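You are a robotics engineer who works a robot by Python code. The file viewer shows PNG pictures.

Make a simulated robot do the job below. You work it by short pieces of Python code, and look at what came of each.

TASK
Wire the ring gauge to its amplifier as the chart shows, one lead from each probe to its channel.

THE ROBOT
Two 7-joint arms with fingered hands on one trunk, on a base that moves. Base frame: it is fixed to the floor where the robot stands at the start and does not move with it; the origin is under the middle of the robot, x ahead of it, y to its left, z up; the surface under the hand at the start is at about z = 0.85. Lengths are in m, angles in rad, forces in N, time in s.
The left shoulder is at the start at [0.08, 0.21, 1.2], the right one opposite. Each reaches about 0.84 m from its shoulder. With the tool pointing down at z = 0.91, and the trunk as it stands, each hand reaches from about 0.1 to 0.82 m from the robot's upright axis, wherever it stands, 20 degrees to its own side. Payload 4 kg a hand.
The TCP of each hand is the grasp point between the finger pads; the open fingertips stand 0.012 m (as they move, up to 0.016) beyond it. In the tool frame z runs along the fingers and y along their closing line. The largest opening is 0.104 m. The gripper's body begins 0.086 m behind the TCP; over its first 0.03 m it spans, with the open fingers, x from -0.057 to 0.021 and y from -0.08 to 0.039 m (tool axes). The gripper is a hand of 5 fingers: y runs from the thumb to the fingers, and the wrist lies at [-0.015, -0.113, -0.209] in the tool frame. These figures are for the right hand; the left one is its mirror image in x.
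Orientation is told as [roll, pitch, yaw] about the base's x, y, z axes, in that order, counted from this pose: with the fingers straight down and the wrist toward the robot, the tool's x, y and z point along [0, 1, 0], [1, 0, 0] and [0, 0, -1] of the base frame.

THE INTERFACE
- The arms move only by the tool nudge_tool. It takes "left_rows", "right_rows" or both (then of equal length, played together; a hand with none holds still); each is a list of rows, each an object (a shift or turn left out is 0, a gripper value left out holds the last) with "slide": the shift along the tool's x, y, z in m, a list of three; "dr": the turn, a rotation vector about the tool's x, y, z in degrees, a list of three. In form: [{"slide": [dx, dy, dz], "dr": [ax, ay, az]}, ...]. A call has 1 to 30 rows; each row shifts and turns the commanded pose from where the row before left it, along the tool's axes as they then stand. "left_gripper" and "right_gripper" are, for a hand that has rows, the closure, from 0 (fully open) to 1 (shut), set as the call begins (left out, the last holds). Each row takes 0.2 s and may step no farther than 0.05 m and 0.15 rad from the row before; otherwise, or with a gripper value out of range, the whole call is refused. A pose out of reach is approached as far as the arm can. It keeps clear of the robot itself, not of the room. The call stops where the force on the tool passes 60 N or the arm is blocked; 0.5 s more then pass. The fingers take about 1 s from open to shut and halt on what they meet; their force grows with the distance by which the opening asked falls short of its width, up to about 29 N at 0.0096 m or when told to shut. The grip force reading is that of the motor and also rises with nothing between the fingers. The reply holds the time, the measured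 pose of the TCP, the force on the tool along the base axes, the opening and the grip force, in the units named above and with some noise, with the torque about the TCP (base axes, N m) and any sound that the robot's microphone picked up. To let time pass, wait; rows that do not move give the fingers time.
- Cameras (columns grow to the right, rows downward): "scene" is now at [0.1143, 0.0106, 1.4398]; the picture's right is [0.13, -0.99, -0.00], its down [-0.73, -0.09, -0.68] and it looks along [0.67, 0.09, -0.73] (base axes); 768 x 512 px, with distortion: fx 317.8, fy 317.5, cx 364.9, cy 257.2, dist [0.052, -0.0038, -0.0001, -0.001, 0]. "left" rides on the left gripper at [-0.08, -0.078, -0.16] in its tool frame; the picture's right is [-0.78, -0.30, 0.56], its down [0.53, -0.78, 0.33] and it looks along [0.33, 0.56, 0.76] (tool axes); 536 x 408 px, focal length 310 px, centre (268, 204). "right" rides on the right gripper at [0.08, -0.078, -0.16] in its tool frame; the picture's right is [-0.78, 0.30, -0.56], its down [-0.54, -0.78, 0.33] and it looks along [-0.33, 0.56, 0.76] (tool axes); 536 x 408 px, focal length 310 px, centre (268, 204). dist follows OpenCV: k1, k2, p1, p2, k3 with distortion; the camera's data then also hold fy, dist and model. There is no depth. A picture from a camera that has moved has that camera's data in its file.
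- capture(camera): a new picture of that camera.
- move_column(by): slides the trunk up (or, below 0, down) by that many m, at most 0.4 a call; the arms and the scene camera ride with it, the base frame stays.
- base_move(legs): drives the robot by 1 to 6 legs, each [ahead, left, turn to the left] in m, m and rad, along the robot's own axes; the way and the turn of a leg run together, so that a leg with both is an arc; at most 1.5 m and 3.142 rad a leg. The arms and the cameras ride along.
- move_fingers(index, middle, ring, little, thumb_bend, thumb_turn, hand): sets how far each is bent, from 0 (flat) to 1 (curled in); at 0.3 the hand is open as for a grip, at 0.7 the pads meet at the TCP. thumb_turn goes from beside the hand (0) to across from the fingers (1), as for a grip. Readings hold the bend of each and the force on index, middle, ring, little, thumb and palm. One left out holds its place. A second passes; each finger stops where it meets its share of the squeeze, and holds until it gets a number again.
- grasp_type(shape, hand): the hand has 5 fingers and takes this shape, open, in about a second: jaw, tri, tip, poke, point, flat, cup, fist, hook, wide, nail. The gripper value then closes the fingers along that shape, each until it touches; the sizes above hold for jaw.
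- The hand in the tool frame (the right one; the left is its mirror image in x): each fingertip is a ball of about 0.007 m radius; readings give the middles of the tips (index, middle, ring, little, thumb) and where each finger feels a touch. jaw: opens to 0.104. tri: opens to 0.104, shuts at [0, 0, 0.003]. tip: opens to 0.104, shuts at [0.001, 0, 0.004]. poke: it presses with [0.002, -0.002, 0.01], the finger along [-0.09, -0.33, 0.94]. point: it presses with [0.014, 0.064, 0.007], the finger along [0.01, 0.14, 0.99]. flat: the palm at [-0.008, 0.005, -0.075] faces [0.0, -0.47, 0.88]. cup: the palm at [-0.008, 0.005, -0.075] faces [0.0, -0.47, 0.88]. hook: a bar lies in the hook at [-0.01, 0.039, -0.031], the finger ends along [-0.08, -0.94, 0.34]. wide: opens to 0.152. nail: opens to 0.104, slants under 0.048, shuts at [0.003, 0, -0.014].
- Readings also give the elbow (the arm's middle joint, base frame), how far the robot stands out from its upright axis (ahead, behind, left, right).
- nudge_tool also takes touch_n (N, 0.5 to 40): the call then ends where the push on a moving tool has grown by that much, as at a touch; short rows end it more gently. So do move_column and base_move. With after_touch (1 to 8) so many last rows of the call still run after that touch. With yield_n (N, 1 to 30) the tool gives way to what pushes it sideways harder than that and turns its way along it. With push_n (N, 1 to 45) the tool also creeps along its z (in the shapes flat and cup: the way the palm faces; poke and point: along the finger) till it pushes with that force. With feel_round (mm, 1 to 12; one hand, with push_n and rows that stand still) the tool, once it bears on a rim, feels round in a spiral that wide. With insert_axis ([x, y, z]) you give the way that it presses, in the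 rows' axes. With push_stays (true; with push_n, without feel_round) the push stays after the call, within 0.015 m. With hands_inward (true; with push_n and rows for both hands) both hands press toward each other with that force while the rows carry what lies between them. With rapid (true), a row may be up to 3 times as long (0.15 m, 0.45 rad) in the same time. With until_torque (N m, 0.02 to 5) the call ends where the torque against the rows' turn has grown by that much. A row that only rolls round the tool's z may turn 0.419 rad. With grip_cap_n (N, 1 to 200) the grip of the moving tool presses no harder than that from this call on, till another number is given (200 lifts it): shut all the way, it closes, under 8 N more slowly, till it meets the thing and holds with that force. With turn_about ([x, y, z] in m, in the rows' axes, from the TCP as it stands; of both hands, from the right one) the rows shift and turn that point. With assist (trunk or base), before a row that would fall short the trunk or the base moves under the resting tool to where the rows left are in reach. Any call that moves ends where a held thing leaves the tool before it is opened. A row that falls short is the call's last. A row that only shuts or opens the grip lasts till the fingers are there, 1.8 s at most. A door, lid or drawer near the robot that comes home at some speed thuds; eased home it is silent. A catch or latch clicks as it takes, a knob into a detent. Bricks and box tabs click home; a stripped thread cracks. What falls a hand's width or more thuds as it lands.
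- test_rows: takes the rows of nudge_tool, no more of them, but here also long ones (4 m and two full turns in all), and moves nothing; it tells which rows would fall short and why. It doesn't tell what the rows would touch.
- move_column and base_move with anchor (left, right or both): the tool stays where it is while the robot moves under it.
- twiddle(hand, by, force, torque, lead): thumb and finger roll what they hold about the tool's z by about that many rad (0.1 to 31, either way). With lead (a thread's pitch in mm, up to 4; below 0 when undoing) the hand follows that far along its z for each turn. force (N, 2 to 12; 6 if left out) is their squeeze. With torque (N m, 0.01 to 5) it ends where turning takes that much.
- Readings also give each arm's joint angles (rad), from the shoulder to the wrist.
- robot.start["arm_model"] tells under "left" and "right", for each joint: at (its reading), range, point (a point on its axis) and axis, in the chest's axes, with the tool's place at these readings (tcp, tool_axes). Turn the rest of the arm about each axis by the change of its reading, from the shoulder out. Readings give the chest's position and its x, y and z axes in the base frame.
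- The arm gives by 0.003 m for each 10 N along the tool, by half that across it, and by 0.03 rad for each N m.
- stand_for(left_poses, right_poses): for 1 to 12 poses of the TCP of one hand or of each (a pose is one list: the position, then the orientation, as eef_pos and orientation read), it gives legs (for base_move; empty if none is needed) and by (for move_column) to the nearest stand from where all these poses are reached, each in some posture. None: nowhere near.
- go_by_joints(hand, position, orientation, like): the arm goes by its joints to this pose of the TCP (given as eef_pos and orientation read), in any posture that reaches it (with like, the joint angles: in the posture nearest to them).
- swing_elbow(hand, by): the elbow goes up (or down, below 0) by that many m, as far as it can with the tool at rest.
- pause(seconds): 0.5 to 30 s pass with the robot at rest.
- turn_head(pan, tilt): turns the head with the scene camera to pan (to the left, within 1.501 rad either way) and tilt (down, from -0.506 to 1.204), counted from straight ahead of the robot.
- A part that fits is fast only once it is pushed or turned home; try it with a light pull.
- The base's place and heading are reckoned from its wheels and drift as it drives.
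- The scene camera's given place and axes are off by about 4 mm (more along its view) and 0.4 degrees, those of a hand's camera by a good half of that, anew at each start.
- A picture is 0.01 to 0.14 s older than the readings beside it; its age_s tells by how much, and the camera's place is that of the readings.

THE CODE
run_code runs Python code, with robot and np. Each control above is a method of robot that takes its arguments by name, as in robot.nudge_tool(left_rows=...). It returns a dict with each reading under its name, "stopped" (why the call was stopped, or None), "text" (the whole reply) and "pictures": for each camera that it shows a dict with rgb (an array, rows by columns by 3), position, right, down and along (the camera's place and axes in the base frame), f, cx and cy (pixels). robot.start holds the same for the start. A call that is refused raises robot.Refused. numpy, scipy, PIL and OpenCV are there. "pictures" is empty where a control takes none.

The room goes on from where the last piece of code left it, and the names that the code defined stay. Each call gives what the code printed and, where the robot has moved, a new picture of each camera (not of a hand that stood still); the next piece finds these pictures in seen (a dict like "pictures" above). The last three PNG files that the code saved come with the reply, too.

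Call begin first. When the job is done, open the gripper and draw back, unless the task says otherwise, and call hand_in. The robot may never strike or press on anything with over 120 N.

Request:
begin()

```text
The code runs in /workdir/runs/start0.
clock: 0.0
left_eef_pos: [0.5374, 0.2292, 1.1691]
left_orientation: [0.0, 0.001, 0.0]
left_contact_force: [-0.3, 0.0, 0.5]
left_moment: [0.0, 0.05, 0.01]
left_finger_gap: 0.1038
left_gripper_force: 0.0
left_shape: jaw
left_bend: [0.3, 0.3, 0.3, 0.3, 0.3, 0.97]
left_finger forces: [0.0, 0.1, 0.0, 0.0, 0.0, 0.0]
left_fingertips: [[-0.0053, 0.0587, 0.0031], [0.0109, 0.0589, 0.0037], [0.0283, 0.0594, -0.0002], [0.0429, 0.0564, -0.0186], [-0.0003, -0.0596, 0.0019]]
left_joint angles: [0.557, 1.382, -0.572, 1.611, 0.789, -2.016, 0.456]
left_elbow: [0.3191, 0.3731, 1.1259]
right_eef_pos: [0.5392, -0.1728, 1.1249]
right_orientation: [0.0, 0.0, -0.001]
right_contact_force: [0.6, -0.7, -1.1]
right_moment: [-0.02, 0.01, -0.01]
right_finger_gap: 0.1037
right_gripper_force: 0.0
right_shape: jaw
right_bend: [0.3, 0.3, 0.3, 0.3, 0.3, 0.97]
right_finger forces: [0.0, 0.0, 0.0, 0.0, 0.0, 0.0]
right_fingertips: [[0.0059, 0.0585, 0.0032], [-0.011, 0.0587, 0.0048], [-0.0275, 0.0587, 0.0003], [-0.0426, 0.0565, -0.0187], [0.0002, -0.059, 0.0027]]
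right_joint angles: [0.403, 1.237, -0.595, 1.689, 0.609, -2.016, 0.524]
right_elbow: [0.3292, -0.3273, 1.0873]
trunk travel left (down, up): [-0.575, 0.265]
robot x, y, heading: [0.0005, 0.0013, 0.006]
stands out: [0.615, 0.27, 0.447, 0.4]
chest position: [0.004, 0.0003, 1.2001]
chest axes: [[1.0, 0.0, -0.0031], [0.0, 1.0, -0.0002], [0.0031, 0.0002, 1.0]]
head pan, tilt: [0.127, 0.822]
at 0 s; pictures: scene, right, left
```

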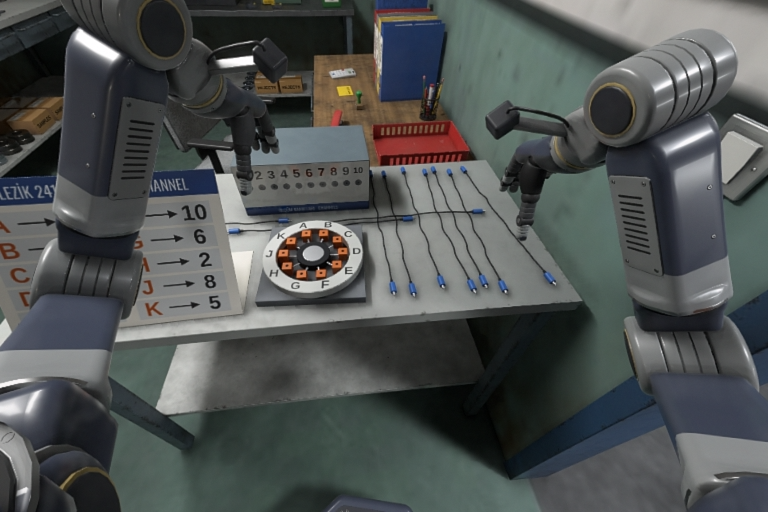

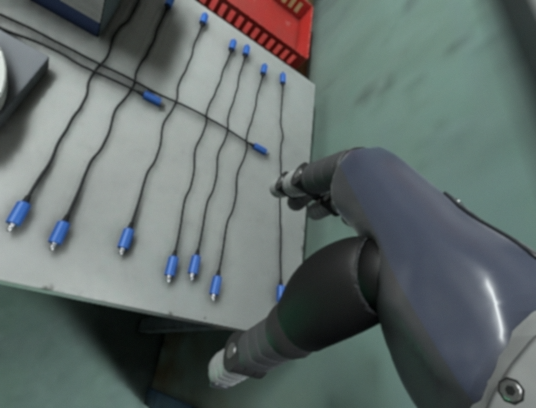

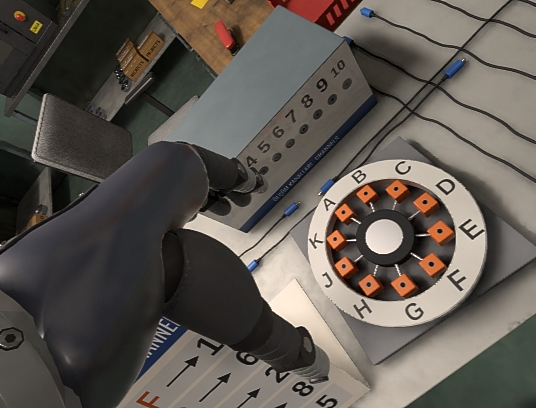

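```python
import cv2, json
from PIL import Image
s=robot.start
print(s.keys())
for k,p in s['pictures'].items():
    print(k,{kk:(vv if kk!='rgb' else vv.shape) for kk,vv in p.items()})
print(s['arm_model'])
def save(img,name,scale=1,box=None):
    im=Image.fromarray(img)
    if box: im=im.crop(box)
    if scale!=1: im=im.resize((int(im.width*scale),int(im.height*scale)),Image.LANCZOS)
    im.save(name)
save(s['pictures']['scene']['rgb'],'a.png',3,(180,110,600,340))
save(s['pictures']['scene']['rgb'],'b.png',3,(0,150,280,340))
```

```text
dict_keys(['stopped', 'text', 'clock', 'left_eef_pos', 'left_orientation', 'left_contact_force', 'left_moment', 'left_finger_gap', 'left_gripper_force', 'left_shape', 'left_bend', 'left_finger forces', 'left_fingertips', 'left_joint angles', 'left_elbow', 'right_eef_pos', 'right_orientation', 'right_contact_force', 'right_moment', 'right_finger_gap', 'right_gripper_force', 'right_shape', 'right_bend', 'right_finger forces', 'right_fingertips', 'right_joint angles', 'right_elbow', 'trunk travel left (down, up)', 'robot x, y, heading', 'stands out', 'chest position', 'chest axes', 'head pan, tilt', 'pictures', 'arm_model'])
scene {'position': array([0.1143, 0.0106, 1.4398]), 'right': array([ 1.278e-01, -9.918e-01, -2.000e-04]), 'down': array([-0.7284, -0.0938, -0.6787]), 'along': array([ 0.6731,  0.0869, -0.7344]), 'f': 317.8, 'cx': 364.9, 'cy': 257.2, 'fy': 317.5, 'dist': array([ 0.052 , -0.0038, -0.0001, -0.001 ,  0.    ]), 'model': 'radial', 'age_s': 0.035, 'rgb': (512, 768, 3)}
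right {'position': array([ 0.4627, -0.0926,  1.2839]), 'right': array([ 0.296 , -0.777 ,  0.5556]), 'down': array([-0.7779, -0.5337, -0.3318]), 'along': array([ 0.5543, -0.3339, -0.7624]), 'f': 310.5, 'cx': 268.0, 'cy': 204.0, 'age_s': 0.044, 'rgb': (408, 536, 3)}
left {'position': array([0.4597, 0.1483, 1.3303]), 'right': array([-0.2973, -0.7757, -0.5566]), 'down': array([-0.7771,  0.5354, -0.3309]), 'along': array([ 0.5547,  0.3342, -0.7619]), 'f': 310.5, 'cx': 268.0, 'cy': 204.0, 'age_s': 0.037, 'rgb': (408, 536, 3)}
{'left': {'at': [0.55624, 1.38265, -0.57229, 1.61024, 0.78854, -2.01638, 0.45553], 'range': [[-1.8675, 1.8675], [-1.15192, 2.16421], [-2.56563, 2.56563], [0.03491, 2.56563], [-2.86234, 2.86234], [-2.00713, 2.00713], [-3.00197, 3.00197]], 'point': [[0.0761, 0.2097, 0.0704], [0.0763, 0.2097, 0.0004], [0.1514, 0.2564, -0.0162], [0.3184, 0.3729, -0.0714], [0.3382, 0.3247, 0.0116], [0.4165, 0.2437, 0.1817], [0.4589, 0.2437, 0.126]], 'axis': [[-0.0031, -0.0002, 1.0], [0.528, -0.8492, 0.0015], [-0.8348, -0.5187, 0.1843], [0.3595, -0.7673, -0.5311], [-0.3837, 0.3973, -0.8336], [-0.35, -0.898, -0.2668], [-0.6058, -0.0003, 0.7956]], 'slides': [False, False, False, False, False, False, False], 'tcp': [0.531, 0.2287, -0.027], 'tool_axes': [[-0.0001, 1.0, 0.0003], [1.0, 0.0001, 0.005], [0.005, 0.0003, -1.0]]}, 'right': {'at': [0.403, 1.23674, -0.59516, 1.69018, 0.60929, -2.01673, 0.5243], 'range': [[-1.8675, 1.8675], [-1.15192, 2.16421], [-2.56563, 2.56563], [0.03491, 2.56563], [-2.86234, 2.86234], [-2.00713, 2.00713], [-3.00197, 3.00197]], 'point': [[0.0761, -0.2103, 0.0703], [0.0763, -0.2103, 0.0003], [0.1546, -0.2436, -0.029], [0.3279, -0.3296, -0.113], [0.3441, -0.28, -0.0299], [0.4176, -0.1881, 0.1367], [0.4601, -0.1881, 0.0811]], 'axis': [[0.0031, 0.0002, -1.0],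 [-0.3922, -0.9199, -0.0014], [0.87, -0.3705, -0.3253], [-0.1573, -0.8339, 0.529], [0.3602, 0.4503, 0.817], [0.3972, -0.8665, 0.3024], [0.6062, 0.0003, -0.7953]], 'slides': [False, False, False, False, False, False, False], 'tcp': [0.5323, -0.173, -0.0718], 'tool_axes': [[0.001, 1.0, 0.0012], [1.0, -0.001, 0.0055], [0.0055, 0.0012, -1.0]]}}
at 0 s; pictures: a.png, b.png
```

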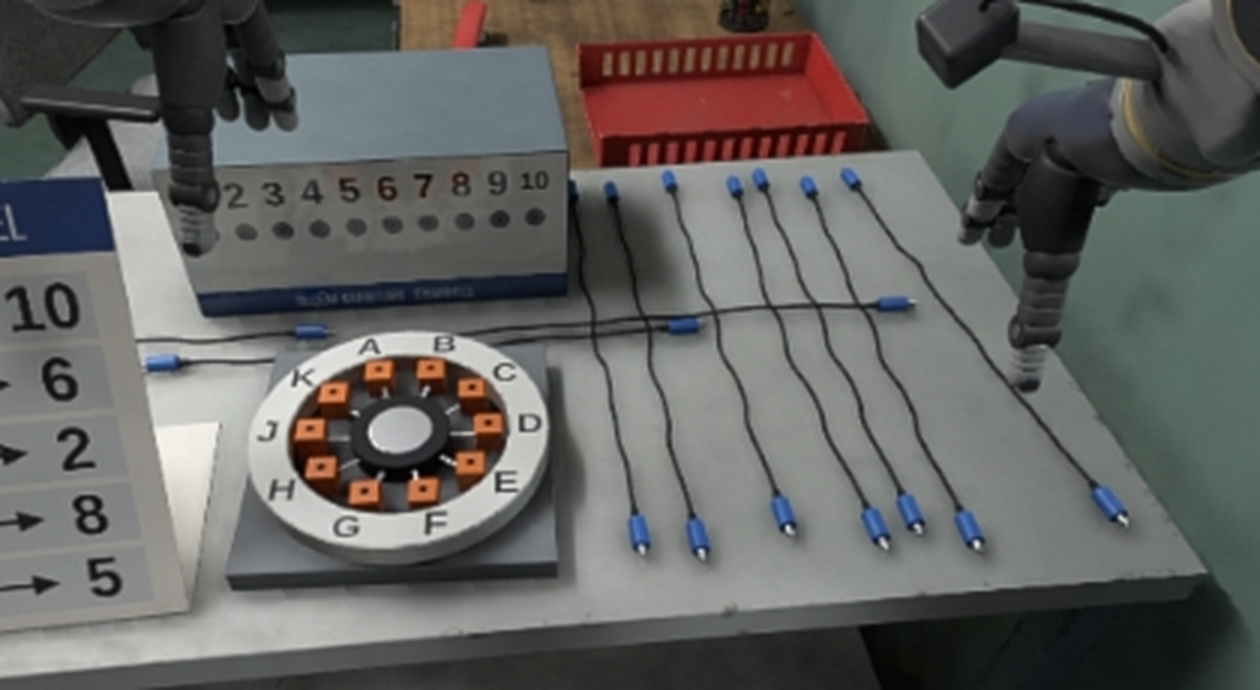

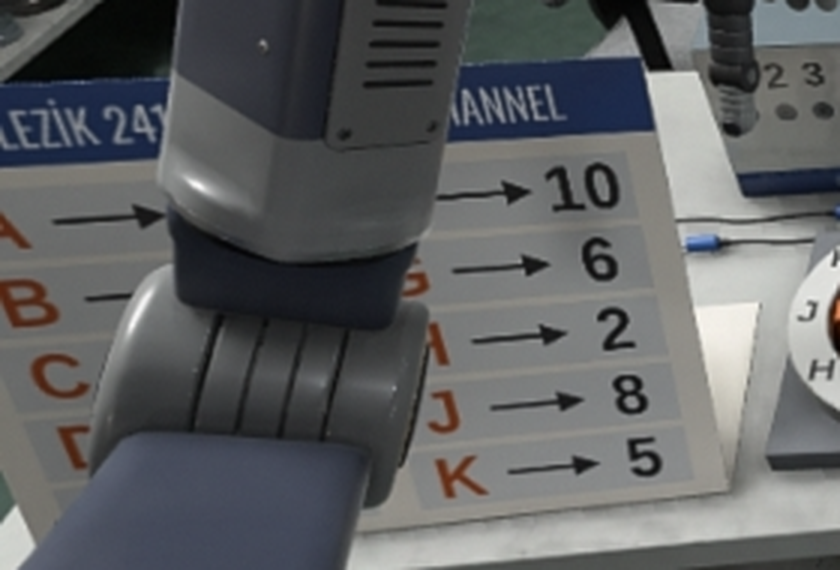

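```python
from scipy.spatial.transform import Rotation as Rot
import time
R0=np.array([[0,1,0],[1,0,0],[0,0,-1.]]).T
def ori2R(o): return Rot.from_euler('xyz',o).as_matrix()@R0
def R2ori(R): return Rot.from_matrix(R@R0.T).as_euler('xyz')
last=dict(robot.start)
def upd(r):
    global last
    last=r; return r
def pose(h,r=None):
    r=r or last
    return np.array(r[h+'_eef_pos']),ori2R(r[h+'_orientation'])
def mkrows(p0,Ra,p1,Rb,step=0.04,astep=0.13,nmin=1):
    p0=np.array(p0,float);p1=np.array(p1,float)
    rv=Rot.from_matrix(Ra.T@Rb).as_rotvec()
    n=int(max(nmin,np.ceil(np.linalg.norm(p1-p0)/step),np.ceil(np.linalg.norm(rv)/astep)))
    rows=[];Rc=Ra.copy();dR=Rot.from_rotvec(rv/n).as_matrix()
    for i in range(n):
        rows.append({'slide':(Rc.T@((p1-p0)/n)).tolist(),'dr':np.degrees(rv/n).tolist()})
        Rc=Rc@dR
    return rows
def brief(r,h):
    print(h,'t',r['clock'],'stop',r['stopped'],'p',r[h+'_eef_pos'],'o',r[h+'_orientation'],'F',r[h+'_contact_force'],'gap',r[h+'_finger_gap'],'gf',r[h+'_gripper_force'])
def goto(h,p,R=None,step=0.04,astep=0.13,nmin=1,q=False,**kw):
    p0,Ra=pose(h)
    if R is None: R=Ra
    if p is None: p=p0
    rows=mkrows(p0,Ra,p,R,step,astep,nmin)
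    for i in range(0,len(rows),30):
        r=upd(robot.nudge_tool(**{h+'_rows':rows[i:i+30]},**kw))
        if r['stopped']: break
    if not q: brief(r,h)
    return r
def test(h,p,R):
    p0,Ra=pose(h)
    rows=mkrows(p0,Ra,p,R,0.1,0.3)
    return robot.test_rows(**{h+'_rows':rows})
def ray(pic,uv):
    uv=np.array(uv,float)
    if 'dist' in pic:
        K=np.array([[pic['f'],0,pic['cx']],[0,pic['fy'],pic['cy']],[0,0,1]])
        x,y=cv2.undistortPoints(uv.reshape(1,1,2),K,np.array(pic['dist']))[0,0]
    else:
        x=(uv[0]-pic['cx'])/pic['f'];y=(uv[1]-pic['cy'])/pic['f']
    d=pic['right']*x+pic['down']*y+pic['along']
    return np.array(pic['position']),d/np.linalg.norm(d)
def onz(pic,uv,z):
    o,d=ray(pic,uv); return o+d*(z-o[2])/d[2]
def proj(pic,P):
    v=np.array(P)-pic['position']
    x=v@pic['right']/(v@pic['along']);y=v@pic['down']/(v@pic['along'])
    if 'dist' in pic:
        k1,k2,p1,p2,k3=pic['dist'];r2=x*x+y*y;c=1+k1*r2+k2*r2*r2
        x,y=x*c+2*p1*x*y+p2*(r2+2*x*x),y*c+p1*(r2+2*y*y)+2*p2*x*y
        return np.array([x*pic['f']+pic['cx'],y*pic['fy']+pic['cy']])
    return np.array([x*pic['f']+pic['cx'],y*pic['f']+pic['cy']])
def tri(obs):
    A=np.zeros((3,3));b=np.zeros(3)
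    for pic,uv in obs:
        o,d=ray(pic,uv);M=np.eye(3)-np.outer(d,d);A+=M;b+=M@o
    P=np.linalg.solve(A,b)
    return P,[np.round(proj(pic,P)-np.array(uv),1) for pic,uv in obs]
np.set_printoptions(precision=4,suppress=True,linewidth=150)
S0=s['pictures']['scene'];L0=s['pictures']['left'];Rr0=s['pictures']['right']
print('center',tri([(S0,(313,253)),(L0,(384,238))]))
print('ch10',tri([(S0,(358,182)),(L0,(346,84))]))
print('plug',tri([(S0,(393,287)),(Rr0,(18,213))]))
print('plug',tri([(S0,(477,211)),(Rr0,(260,149))]))
for uv in [(582,302),(486,160),(256,304),(366,300),(246,214),(369,207),(243,314),(253,251),(120,341)]:
    print(uv,onz(S0,uv,0.85))
print(test('left',[0.45,0.55,1.2],R0)['text'])
```

```text
center (array([0.614 , 0.1959, 0.8936]), [array([ 1.3, -0.3]), array([-1.4,  1.8])])
ch10 (array([0.8367, 0.1188, 0.9516]), [array([ 1.3, -1.2]), array([-0.6,  3.2])])
plug (array([0.5656, 0.004 , 0.8556]), [array([-0.2, -0.1]), array([0.2, 0.3])])
plug (array([ 0.8775, -0.222 ,  0.8494]), [array([1.2, 0.2]), array([-1.3, -1.2])])
(582, 302) [ 0.5828 -0.4091  0.85  ]
(486, 160) [ 1.1643 -0.2778  0.85  ]
(256, 304) [0.4844 0.3009 0.85  ]
(366, 300) [0.5253 0.0612 0.85  ]
(246, 214) [0.7786 0.4393 0.85  ]
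(369, 207) [0.8569 0.0942 0.85  ]
(243, 314) [0.4563 0.319  0.85  ]
(253, 251) [0.6398 0.3667 0.85  ]
(120, 341) [0.3686 0.5321 0.85  ]
every row is in reach
left fingertips at the last pose, as now bent (base frame): [[0.507, 0.544, 1.198], [0.508, 0.561, 1.197], [0.509, 0.578, 1.201], [0.506, 0.593, 1.22], [0.39, 0.55, 1.199]]
at 0 s; pictures: scene
```

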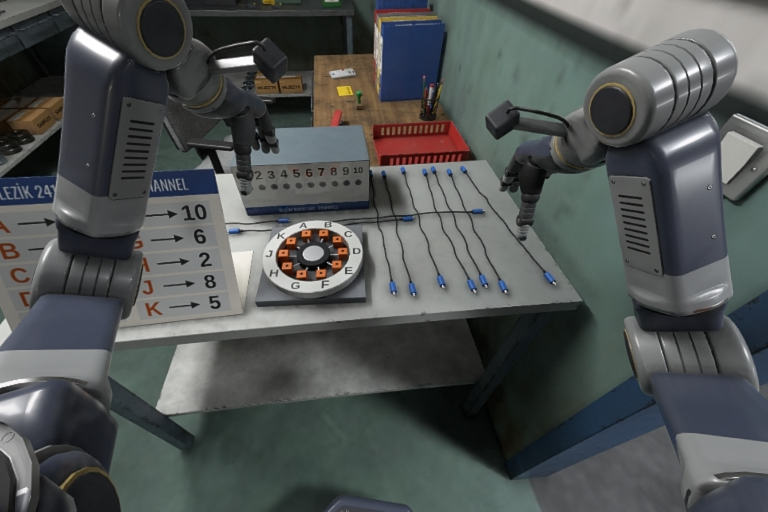

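```python
r=upd(robot.turn_head(pan=1.1,tilt=0.6)); save(r['pictures']['scene']['rgb'],'a.png')
r=upd(robot.turn_head(pan=-1.0,tilt=0.6)); save(r['pictures']['scene']['rgb'],'b.png')
r=upd(robot.turn_head(pan=0.7,tilt=0.8))
print(r['text'])
```

```text
Traceback (most recent call last):
  File "code3", line 2, in <module>
    r=upd(robot.turn_head(pan=1.1,tilt=0.6)); save(r['pictures']['scene']['rgb'],'a.png')
                                                   ~~~~~~~~~~~~~^^^^^^^^^
KeyError: 'scene'
at 2 s; pictures: scene
```

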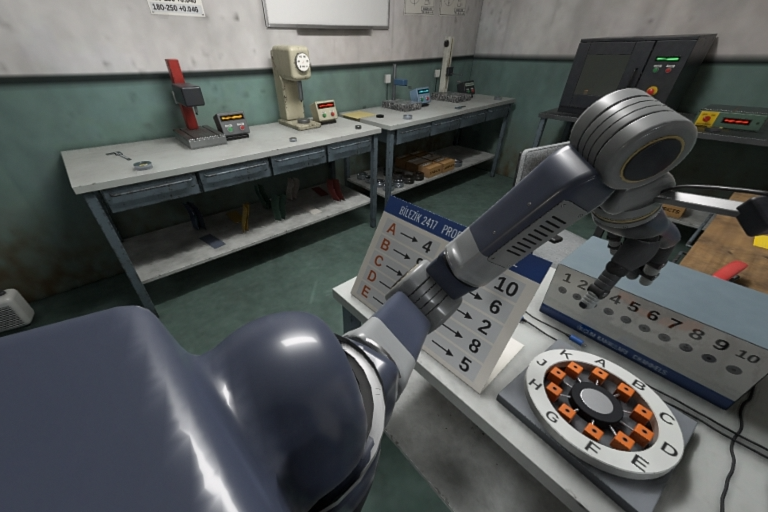

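```python
def cap(c):
    r=robot.capture(camera=c)
    return r['pictures'][c]
S1=seen['scene']
r=upd(robot.move_column(by=0.15)); print(r['stopped'])
r=goto('left',[0.25,0.65,1.35],ori2R([0,0,0.9]))
print(r['left_elbow'])
r=upd(robot.turn_head(pan=0.6,tilt=0.8))
```

```text
None
left t 7.7 stop None p [0.2452, 0.6498, 1.3522] o [-0.005, 0.002, 0.899] F [-0.7, 0.3, 0.0] gap 0.1038 gf 0.1
[-0.019, 0.4933, 1.3329]
at 9 s; pictures: scene, right, left
```

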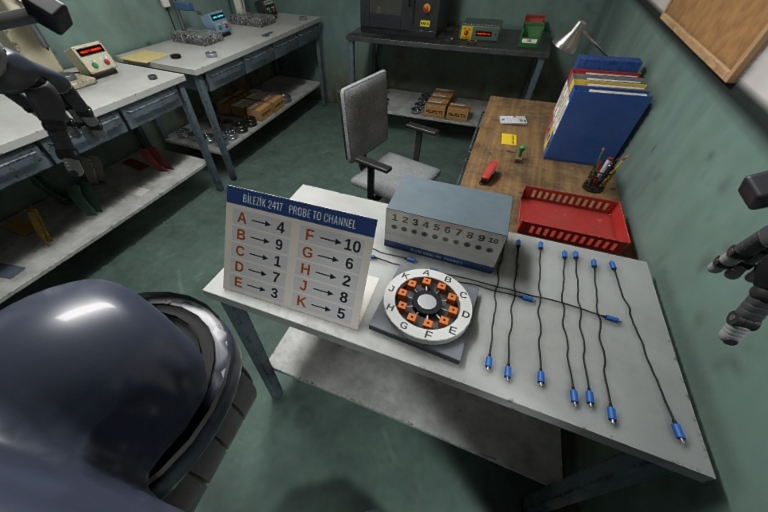

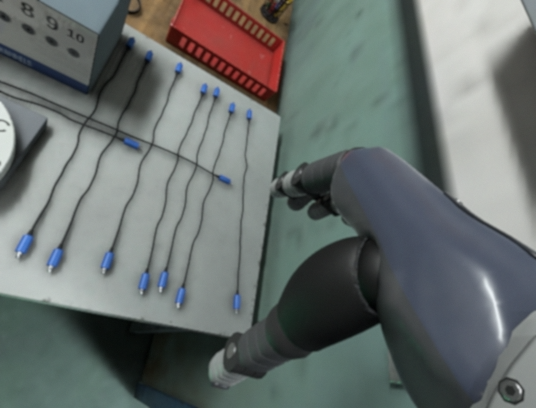

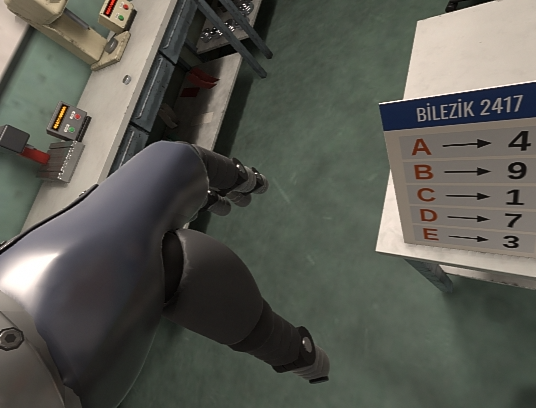

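```python
S2=seen['scene']
save(S2['rgb'],'a.png',4,(190,170,440,340))
save(S2['rgb'],'b.png',3,(350,170,730,480))
```

```text
at 9 s; pictures: a.png, b.png
```

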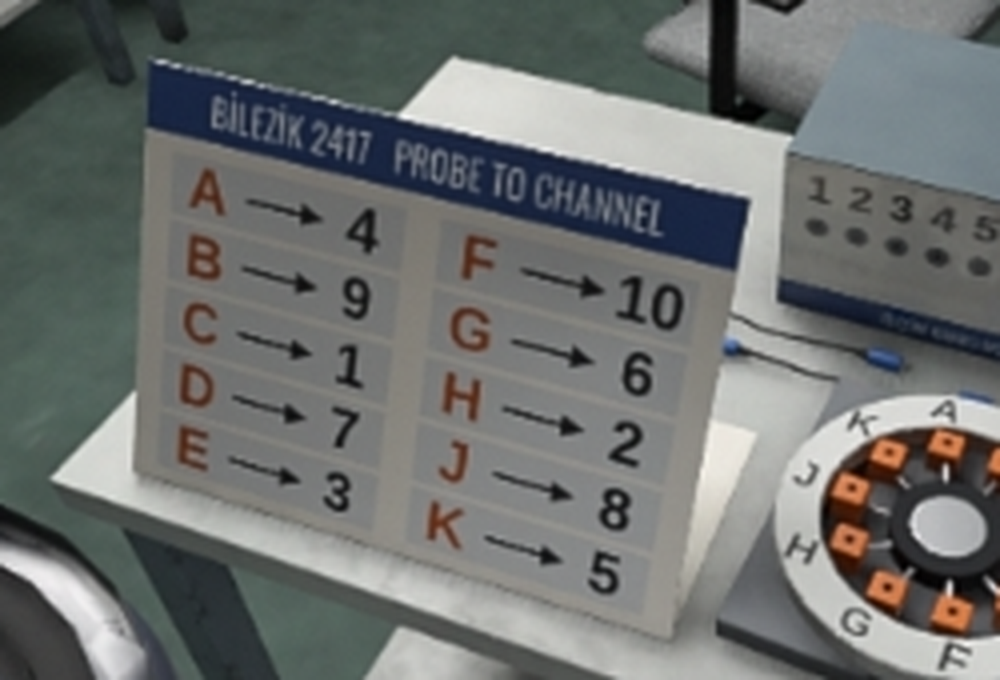

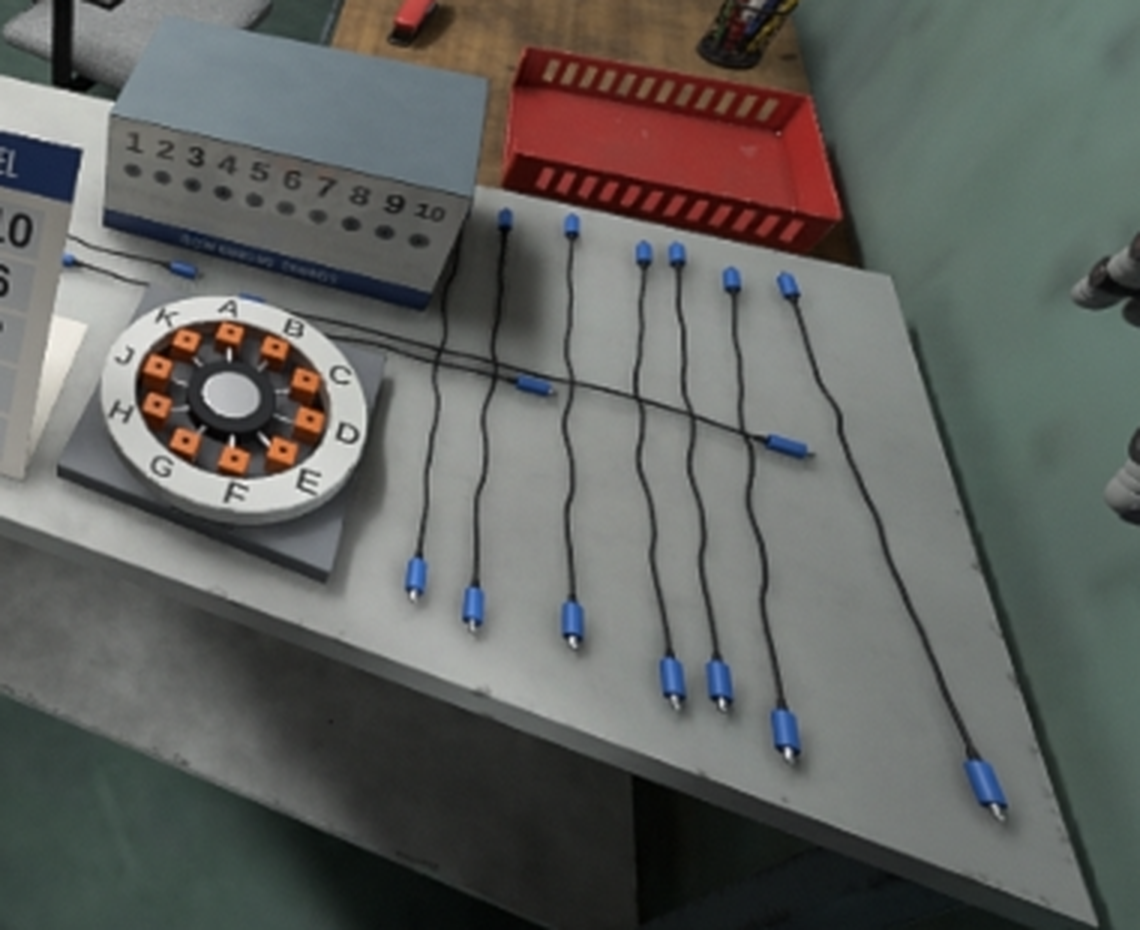

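```python
CH=dict(A=4,B=9,C=1,D=7,E=3,F=10,G=6,H=2,J=8,K=5)
def fing(r,h):
    print(r[h+'_shape'],'gap',r[h+'_finger_gap'],'bend',r[h+'_bend'],'ff',r[h+'_finger forces'],'\n   tips',r[h+'_fingertips'])
def grip(h,v,n=1,**kw):
    return upd(robot.nudge_tool(**{h+'_rows':[{}]*n,h+'_gripper':v},**kw))
r=upd(robot.turn_head(pan=-0.35,tilt=0.5))
ims=[]
for sh in ['tip','nail','tri']:
    r=upd(robot.grasp_type(shape=sh,hand='right')); fing(r,'right')
    for v in [0.7,0.85]:
        r=grip('right',v); fing(r,'right')
    a=cap('right')['rgb'];b=cap('scene')['rgb']
    ims.append(np.hstack([a,b[50:458,200:768]]))
    r=grip('right',1.0); fing(r,'right')
print(r['pictures'].keys())
save(np.vstack(ims),'a.png')
```

```text
tip gap 0.0981 bend [0.31, 0.92, 0.94, 0.92, 0.3, 0.97] ff [0.0, 0.1, 0.1, 0.0, 0.0, 0.0] 
   tips [[-0.0002, 0.0571, 0.0021], [-0.0091, -0.003, -0.0454], [-0.025, -0.007, -0.0536], [-0.0376, -0.0086, -0.0553], [0.0002, -0.059, 0.0027]]
tip gap 0.0308 bend [0.58, 0.93, 0.95, 0.96, 0.58, 1.0] ff [0.0, 0.1, 0.0, 0.1, 0.0, 0.0] 
   tips [[-0.0005, 0.0217, 0.0045], [-0.0089, -0.0037, -0.047], [-0.025, -0.0071, -0.0551], [-0.0379, -0.0079, -0.0625], [0.0003, -0.024, 0.0032]]
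tip gap 0.015 bend [0.64, 0.93, 0.95, 0.96, 0.64, 1.0] ff [0.1, 0.0, 0.0, 0.0, 0.0, 0.0] 
   tips [[0.0003, 0.0149, 0.0036], [-0.0089, -0.0037, -0.047], [-0.025, -0.0071, -0.0551], [-0.0357, -0.0087, -0.0626], [0.0001, -0.0148, 0.0035]]
tip gap 0.0001 bend [0.7, 0.94, 0.96, 0.97, 0.7, 1.0] ff [0.0, 0.1, 0.1, 0.1, 0.0, 0.0] 
   tips [[0.0045, 0.0014, 0.0043], [-0.0091, -0.0036, -0.0481], [-0.0246, -0.0072, -0.0568], [-0.0357, -0.0087, -0.0626], [0.0011, -0.0071, 0.0029]]
nail gap 0.0952 bend [0.35, 0.93, 0.96, 0.97, 0.34, 0.99] ff [0.1, 0.1, 0.1, 0.1, 0.0, 0.0] 
   tips [[0.0008, 0.0499, 0.0049], [-0.0093, -0.0038, -0.0473], [-0.0246, -0.0072, -0.0568], [-0.036, -0.0082, -0.0634], [-0.0004, -0.0551, 0.0032]]
nail gap 0.0314 bend [0.7, 0.93, 0.95, 0.96, 0.5, 1.0] ff [0.0, 0.0, 0.0, 0.1, 0.0, 0.0] 
   tips [[0.0026, 0.0214, -0.0141], [-0.0093, -0.0038, -0.0473], [-0.0248, -0.0071, -0.0557], [-0.0357, -0.009, -0.0621], [0.0025, -0.0224, -0.0144]]
nail gap 0.0151 bend [0.73, 0.93, 0.95, 0.96, 0.5, 1.0] ff [0.0, 0.0, 0.0, 0.0, 0.1, 0.0] 
   tips [[0.0023, 0.0159, -0.013], [-0.0093, -0.0038, -0.0473], [-0.0248, -0.0071, -0.0557], [-0.0368, -0.0077, -0.0611], [0.0019, -0.0148, -0.0157]]
nail gap 0.0002 bend [0.76, 0.93, 0.95, 0.96, 0.5, 1.0] ff [0.0, 0.0, 0.0, 0.0, 0.1, 0.0] 
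   tips [[0.0037, 0.0051, -0.0145], [-0.0093, -0.0038, -0.0473], [-0.0248, -0.0072, -0.056], [-0.037, -0.0079, -0.0626], [0.0018, -0.0083, -0.0146]]
tri gap 0.0946 bend [0.33, 0.34, 0.95, 0.96, 0.35, 0.98] ff [0.1, 0.0, 0.0, 0.1, 0.0, 0.0] 
   tips [[0.0072, 0.0534, 0.0056], [-0.0091, 0.054, 0.0046], [-0.0248, -0.0072, -0.056], [-0.037, -0.0079, -0.0626], [0.0007, -0.0582, 0.0025]]
tri gap 0.0305 bend [0.58, 0.58, 0.95, 0.96, 0.59, 1.0] ff [0.0, 0.0, 0.0, 0.1, 0.0, 0.1] 
   tips [[0.0089, 0.0231, 0.0044], [-0.0083, 0.0226, 0.0042], [-0.024, -0.0065, -0.055], [-0.037, -0.0079, -0.0626], [0.0004, -0.0227, 0.0031]]
tri gap 0.0155 bend [0.64, 0.64, 0.95, 0.96, 0.64, 1.0] ff [0.0, 0.0, 0.0, 0.0, 0.0, 0.1] 
   tips [[0.0089, 0.0147, 0.0039], [-0.0083, 0.0145, 0.0041], [-0.024, -0.0065, -0.055], [-0.037, -0.0079, -0.0626], [-0.0003, -0.015, 0.003]]
tri gap 0.0001 bend [0.7, 0.71, 0.95, 0.96, 0.7, 1.0] ff [0.0, 0.0, 0.0, 0.1, 0.0, 0.1] 
   tips [[0.0094, 0.0046, 0.0041], [-0.009, 0.0038, 0.0042], [-0.024, -0.0065, -0.055], [-0.0373, -0.0081, -0.0608], [0.0001, -0.0055, 0.003]]
dict_keys([])
at 27 s; pictures: scene, right, a.png
```

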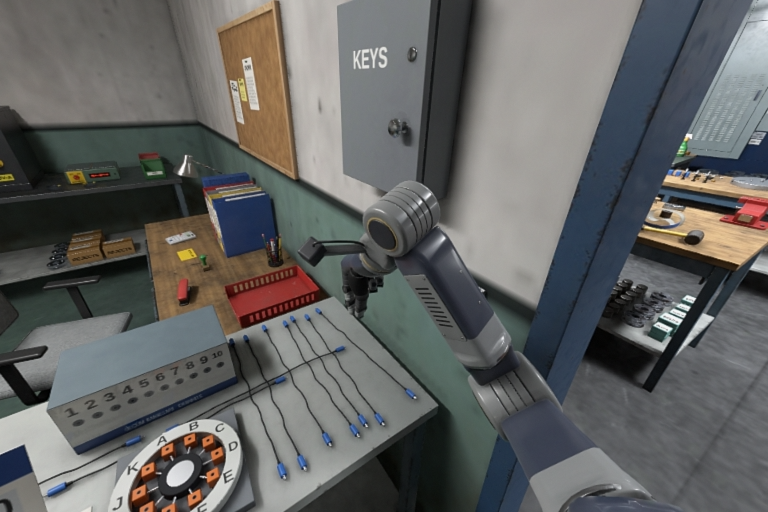

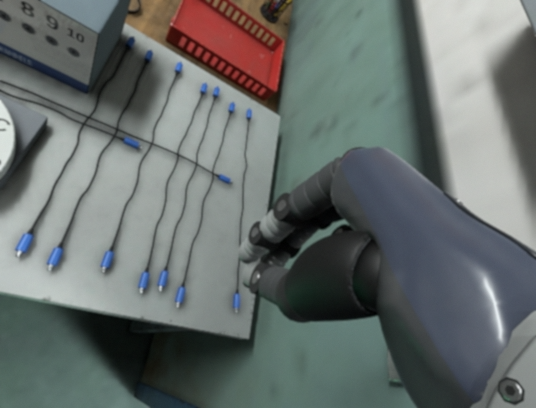

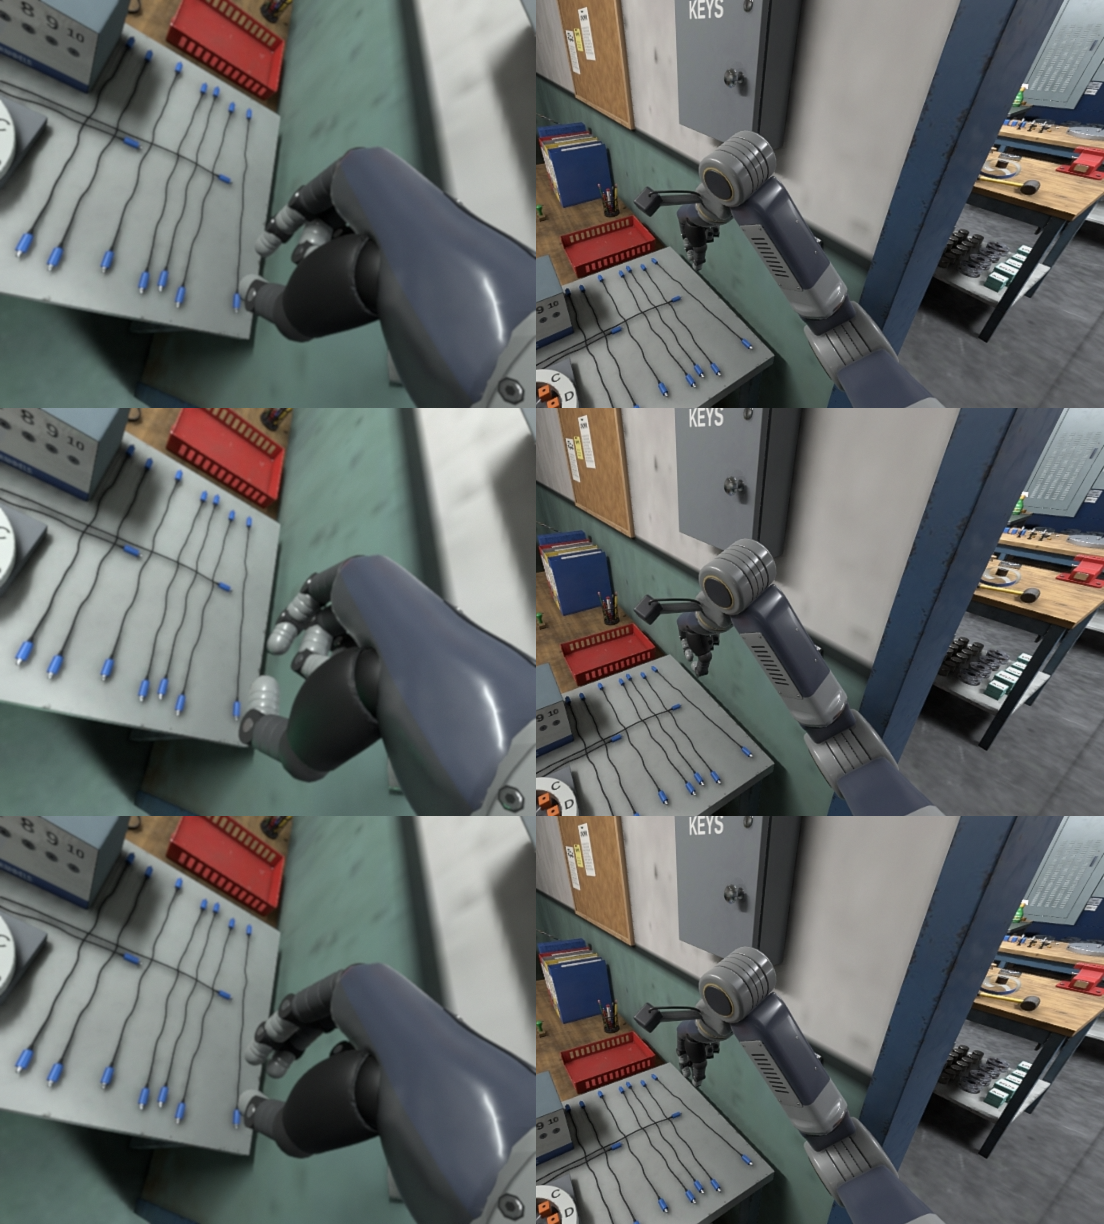

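```python
AM=robot.start['arm_model']
def fk(h,q,full=False):
    m=AM[h];R=np.eye(3);t=np.zeros(3);pts=[];axs=[]
    for i in range(7):
        a=np.array(m['axis'][i]);a=a/np.linalg.norm(a);p=np.array(m['point'][i])
        pts.append(R@p+t);axs.append(R@a)
        Ri=Rot.from_rotvec(a*(q[i]-m['at'][i])).as_matrix()
        t=R@(p-Ri@p)+t;R=R@Ri
    P=R@np.array(m['tcp'])+t;Rt=R@np.array(m['tool_axes']).T
    return (P,Rt,np.array(pts),np.array(axs)) if full else (P,Rt)
def chest(r=None):
    r=r or last
    return np.array(r['chest position']),np.array(r['chest axes']).T
for h in ['left','right']:
    P,Rt=fk(h,last[h+'_joint angles']);c,Rc=chest()
    print(h,c+Rc@P,pose(h)[0],R2ori(Rc@Rt),last[h+'_orientation'])
def ik(h,P,Rt,q0,iters=80):
    lo,hi=np.array(AM[h]['range']).T;q=np.array(q0,float)
    for it in range(iters):
        p,R,pts,axs=fk(h,q,True)
        e=np.r_[P-p,0.3*Rot.from_matrix(Rt@R.T).as_rotvec()]
        if np.linalg.norm(e)<3e-4: break
        J=np.vstack([np.cross(axs,p-pts).T,0.3*axs.T])
        free=np.ones(7,bool)
        for k in range(2):
            Jf=J*free
            dq=Jf.T@np.linalg.solve(Jf@Jf.T+1e-3*np.eye(6),e)
            bad=((q<=lo+0.03)&(dq<0))|((q>=hi-0.03)&(dq>0))
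            if not bad.any():break
            free&=~bad
        dq*=min(1,0.4/np.abs(dq).max())
        q=np.clip(q+dq,lo+0.03,hi-0.03)
    return q,np.linalg.norm(e)
r=upd(robot.grasp_type(shape='tip',hand='left'))
r=grip('left',0.8)
r=upd(robot.turn_head(pan=0.25,tilt=0.9))
r=goto('left',[0.5,0.25,1.3],ori2R([0,0,0.0]))
r=goto('left',[0.62,0.20,1.05],ori2R([0,0,-0.3]))
print(r['left_elbow'],r['left_joint angles'])
```

```text
left [0.2427 0.6473 1.3525] [0.2456 0.6496 1.3523] [-0.0056  0.0025  0.8988] [-0.005, 0.002, 0.899]
right [ 0.5339 -0.1743  1.2771] [ 0.5369 -0.1732  1.2749] [-0.0003 -0.0017 -0.0005] [0.0, 0.002, -0.001]
left t 34.8 stop None p [0.5034, 0.2483, 1.2975] o [0.008, 0.002, 0.009] F [0.0, 0.4, 0.2] gap 0.0217 gf 0.0
left t 36.7 stop None p [0.6184, 0.1973, 1.0497] o [-0.004, 0.004, -0.311] F [0.5, 0.9, 0.0] gap 0.0217 gf 0.1
[0.2689, 0.4195, 1.2466] [0.775, 1.227, -1.464, 1.353, 1.037, -0.972, 0.3]
at 37 s; pictures: scene, left
```

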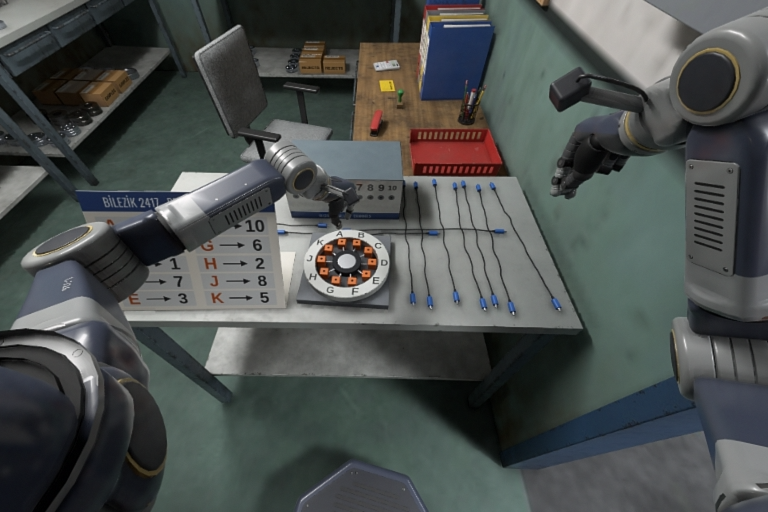

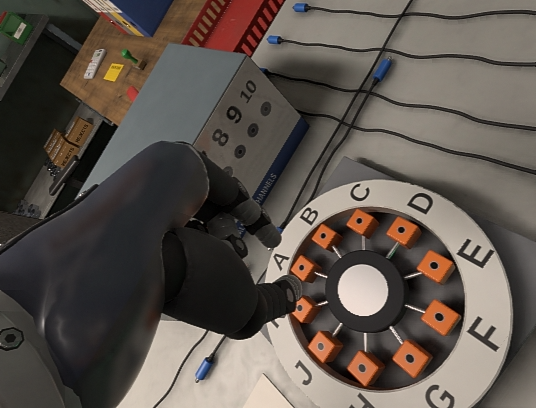

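```python
S3=seen['scene'];L1=seen['left']
save(L1['rgb'],'a.png',3,(230,150,536,408))
r=goto('left',[0.66,0.10,1.02],ori2R([0,0,0.3]))
L2=cap('left')
save(L2['rgb'],'b.png',2)
r=goto('left',[0.56,0.03,0.95],ori2R([0,0,0.0]))
print(r['left_elbow'],r['left_joint angles'])
L3=cap('left')
save(L3['rgb'],'c.png',2)
```

```text
left t 40.9 stop None p [0.6616, 0.1037, 1.0195] o [0.004, -0.003, 0.299] F [0.0, -0.7, -0.5] gap 0.0217 gf 0.0
left t 42.8 stop None p [0.5567, 0.0313, 0.952] o [-0.002, -0.004, 0.005] F [-0.4, 0.1, -0.1] gap 0.0217 gf 0.0
[0.3182, 0.3178, 1.1952] [0.356, 1.035, -1.635, 1.382, 0.424, -1.162, 1.271]
at 43 s; pictures: scene, left, a.png, b.png, c.png
```

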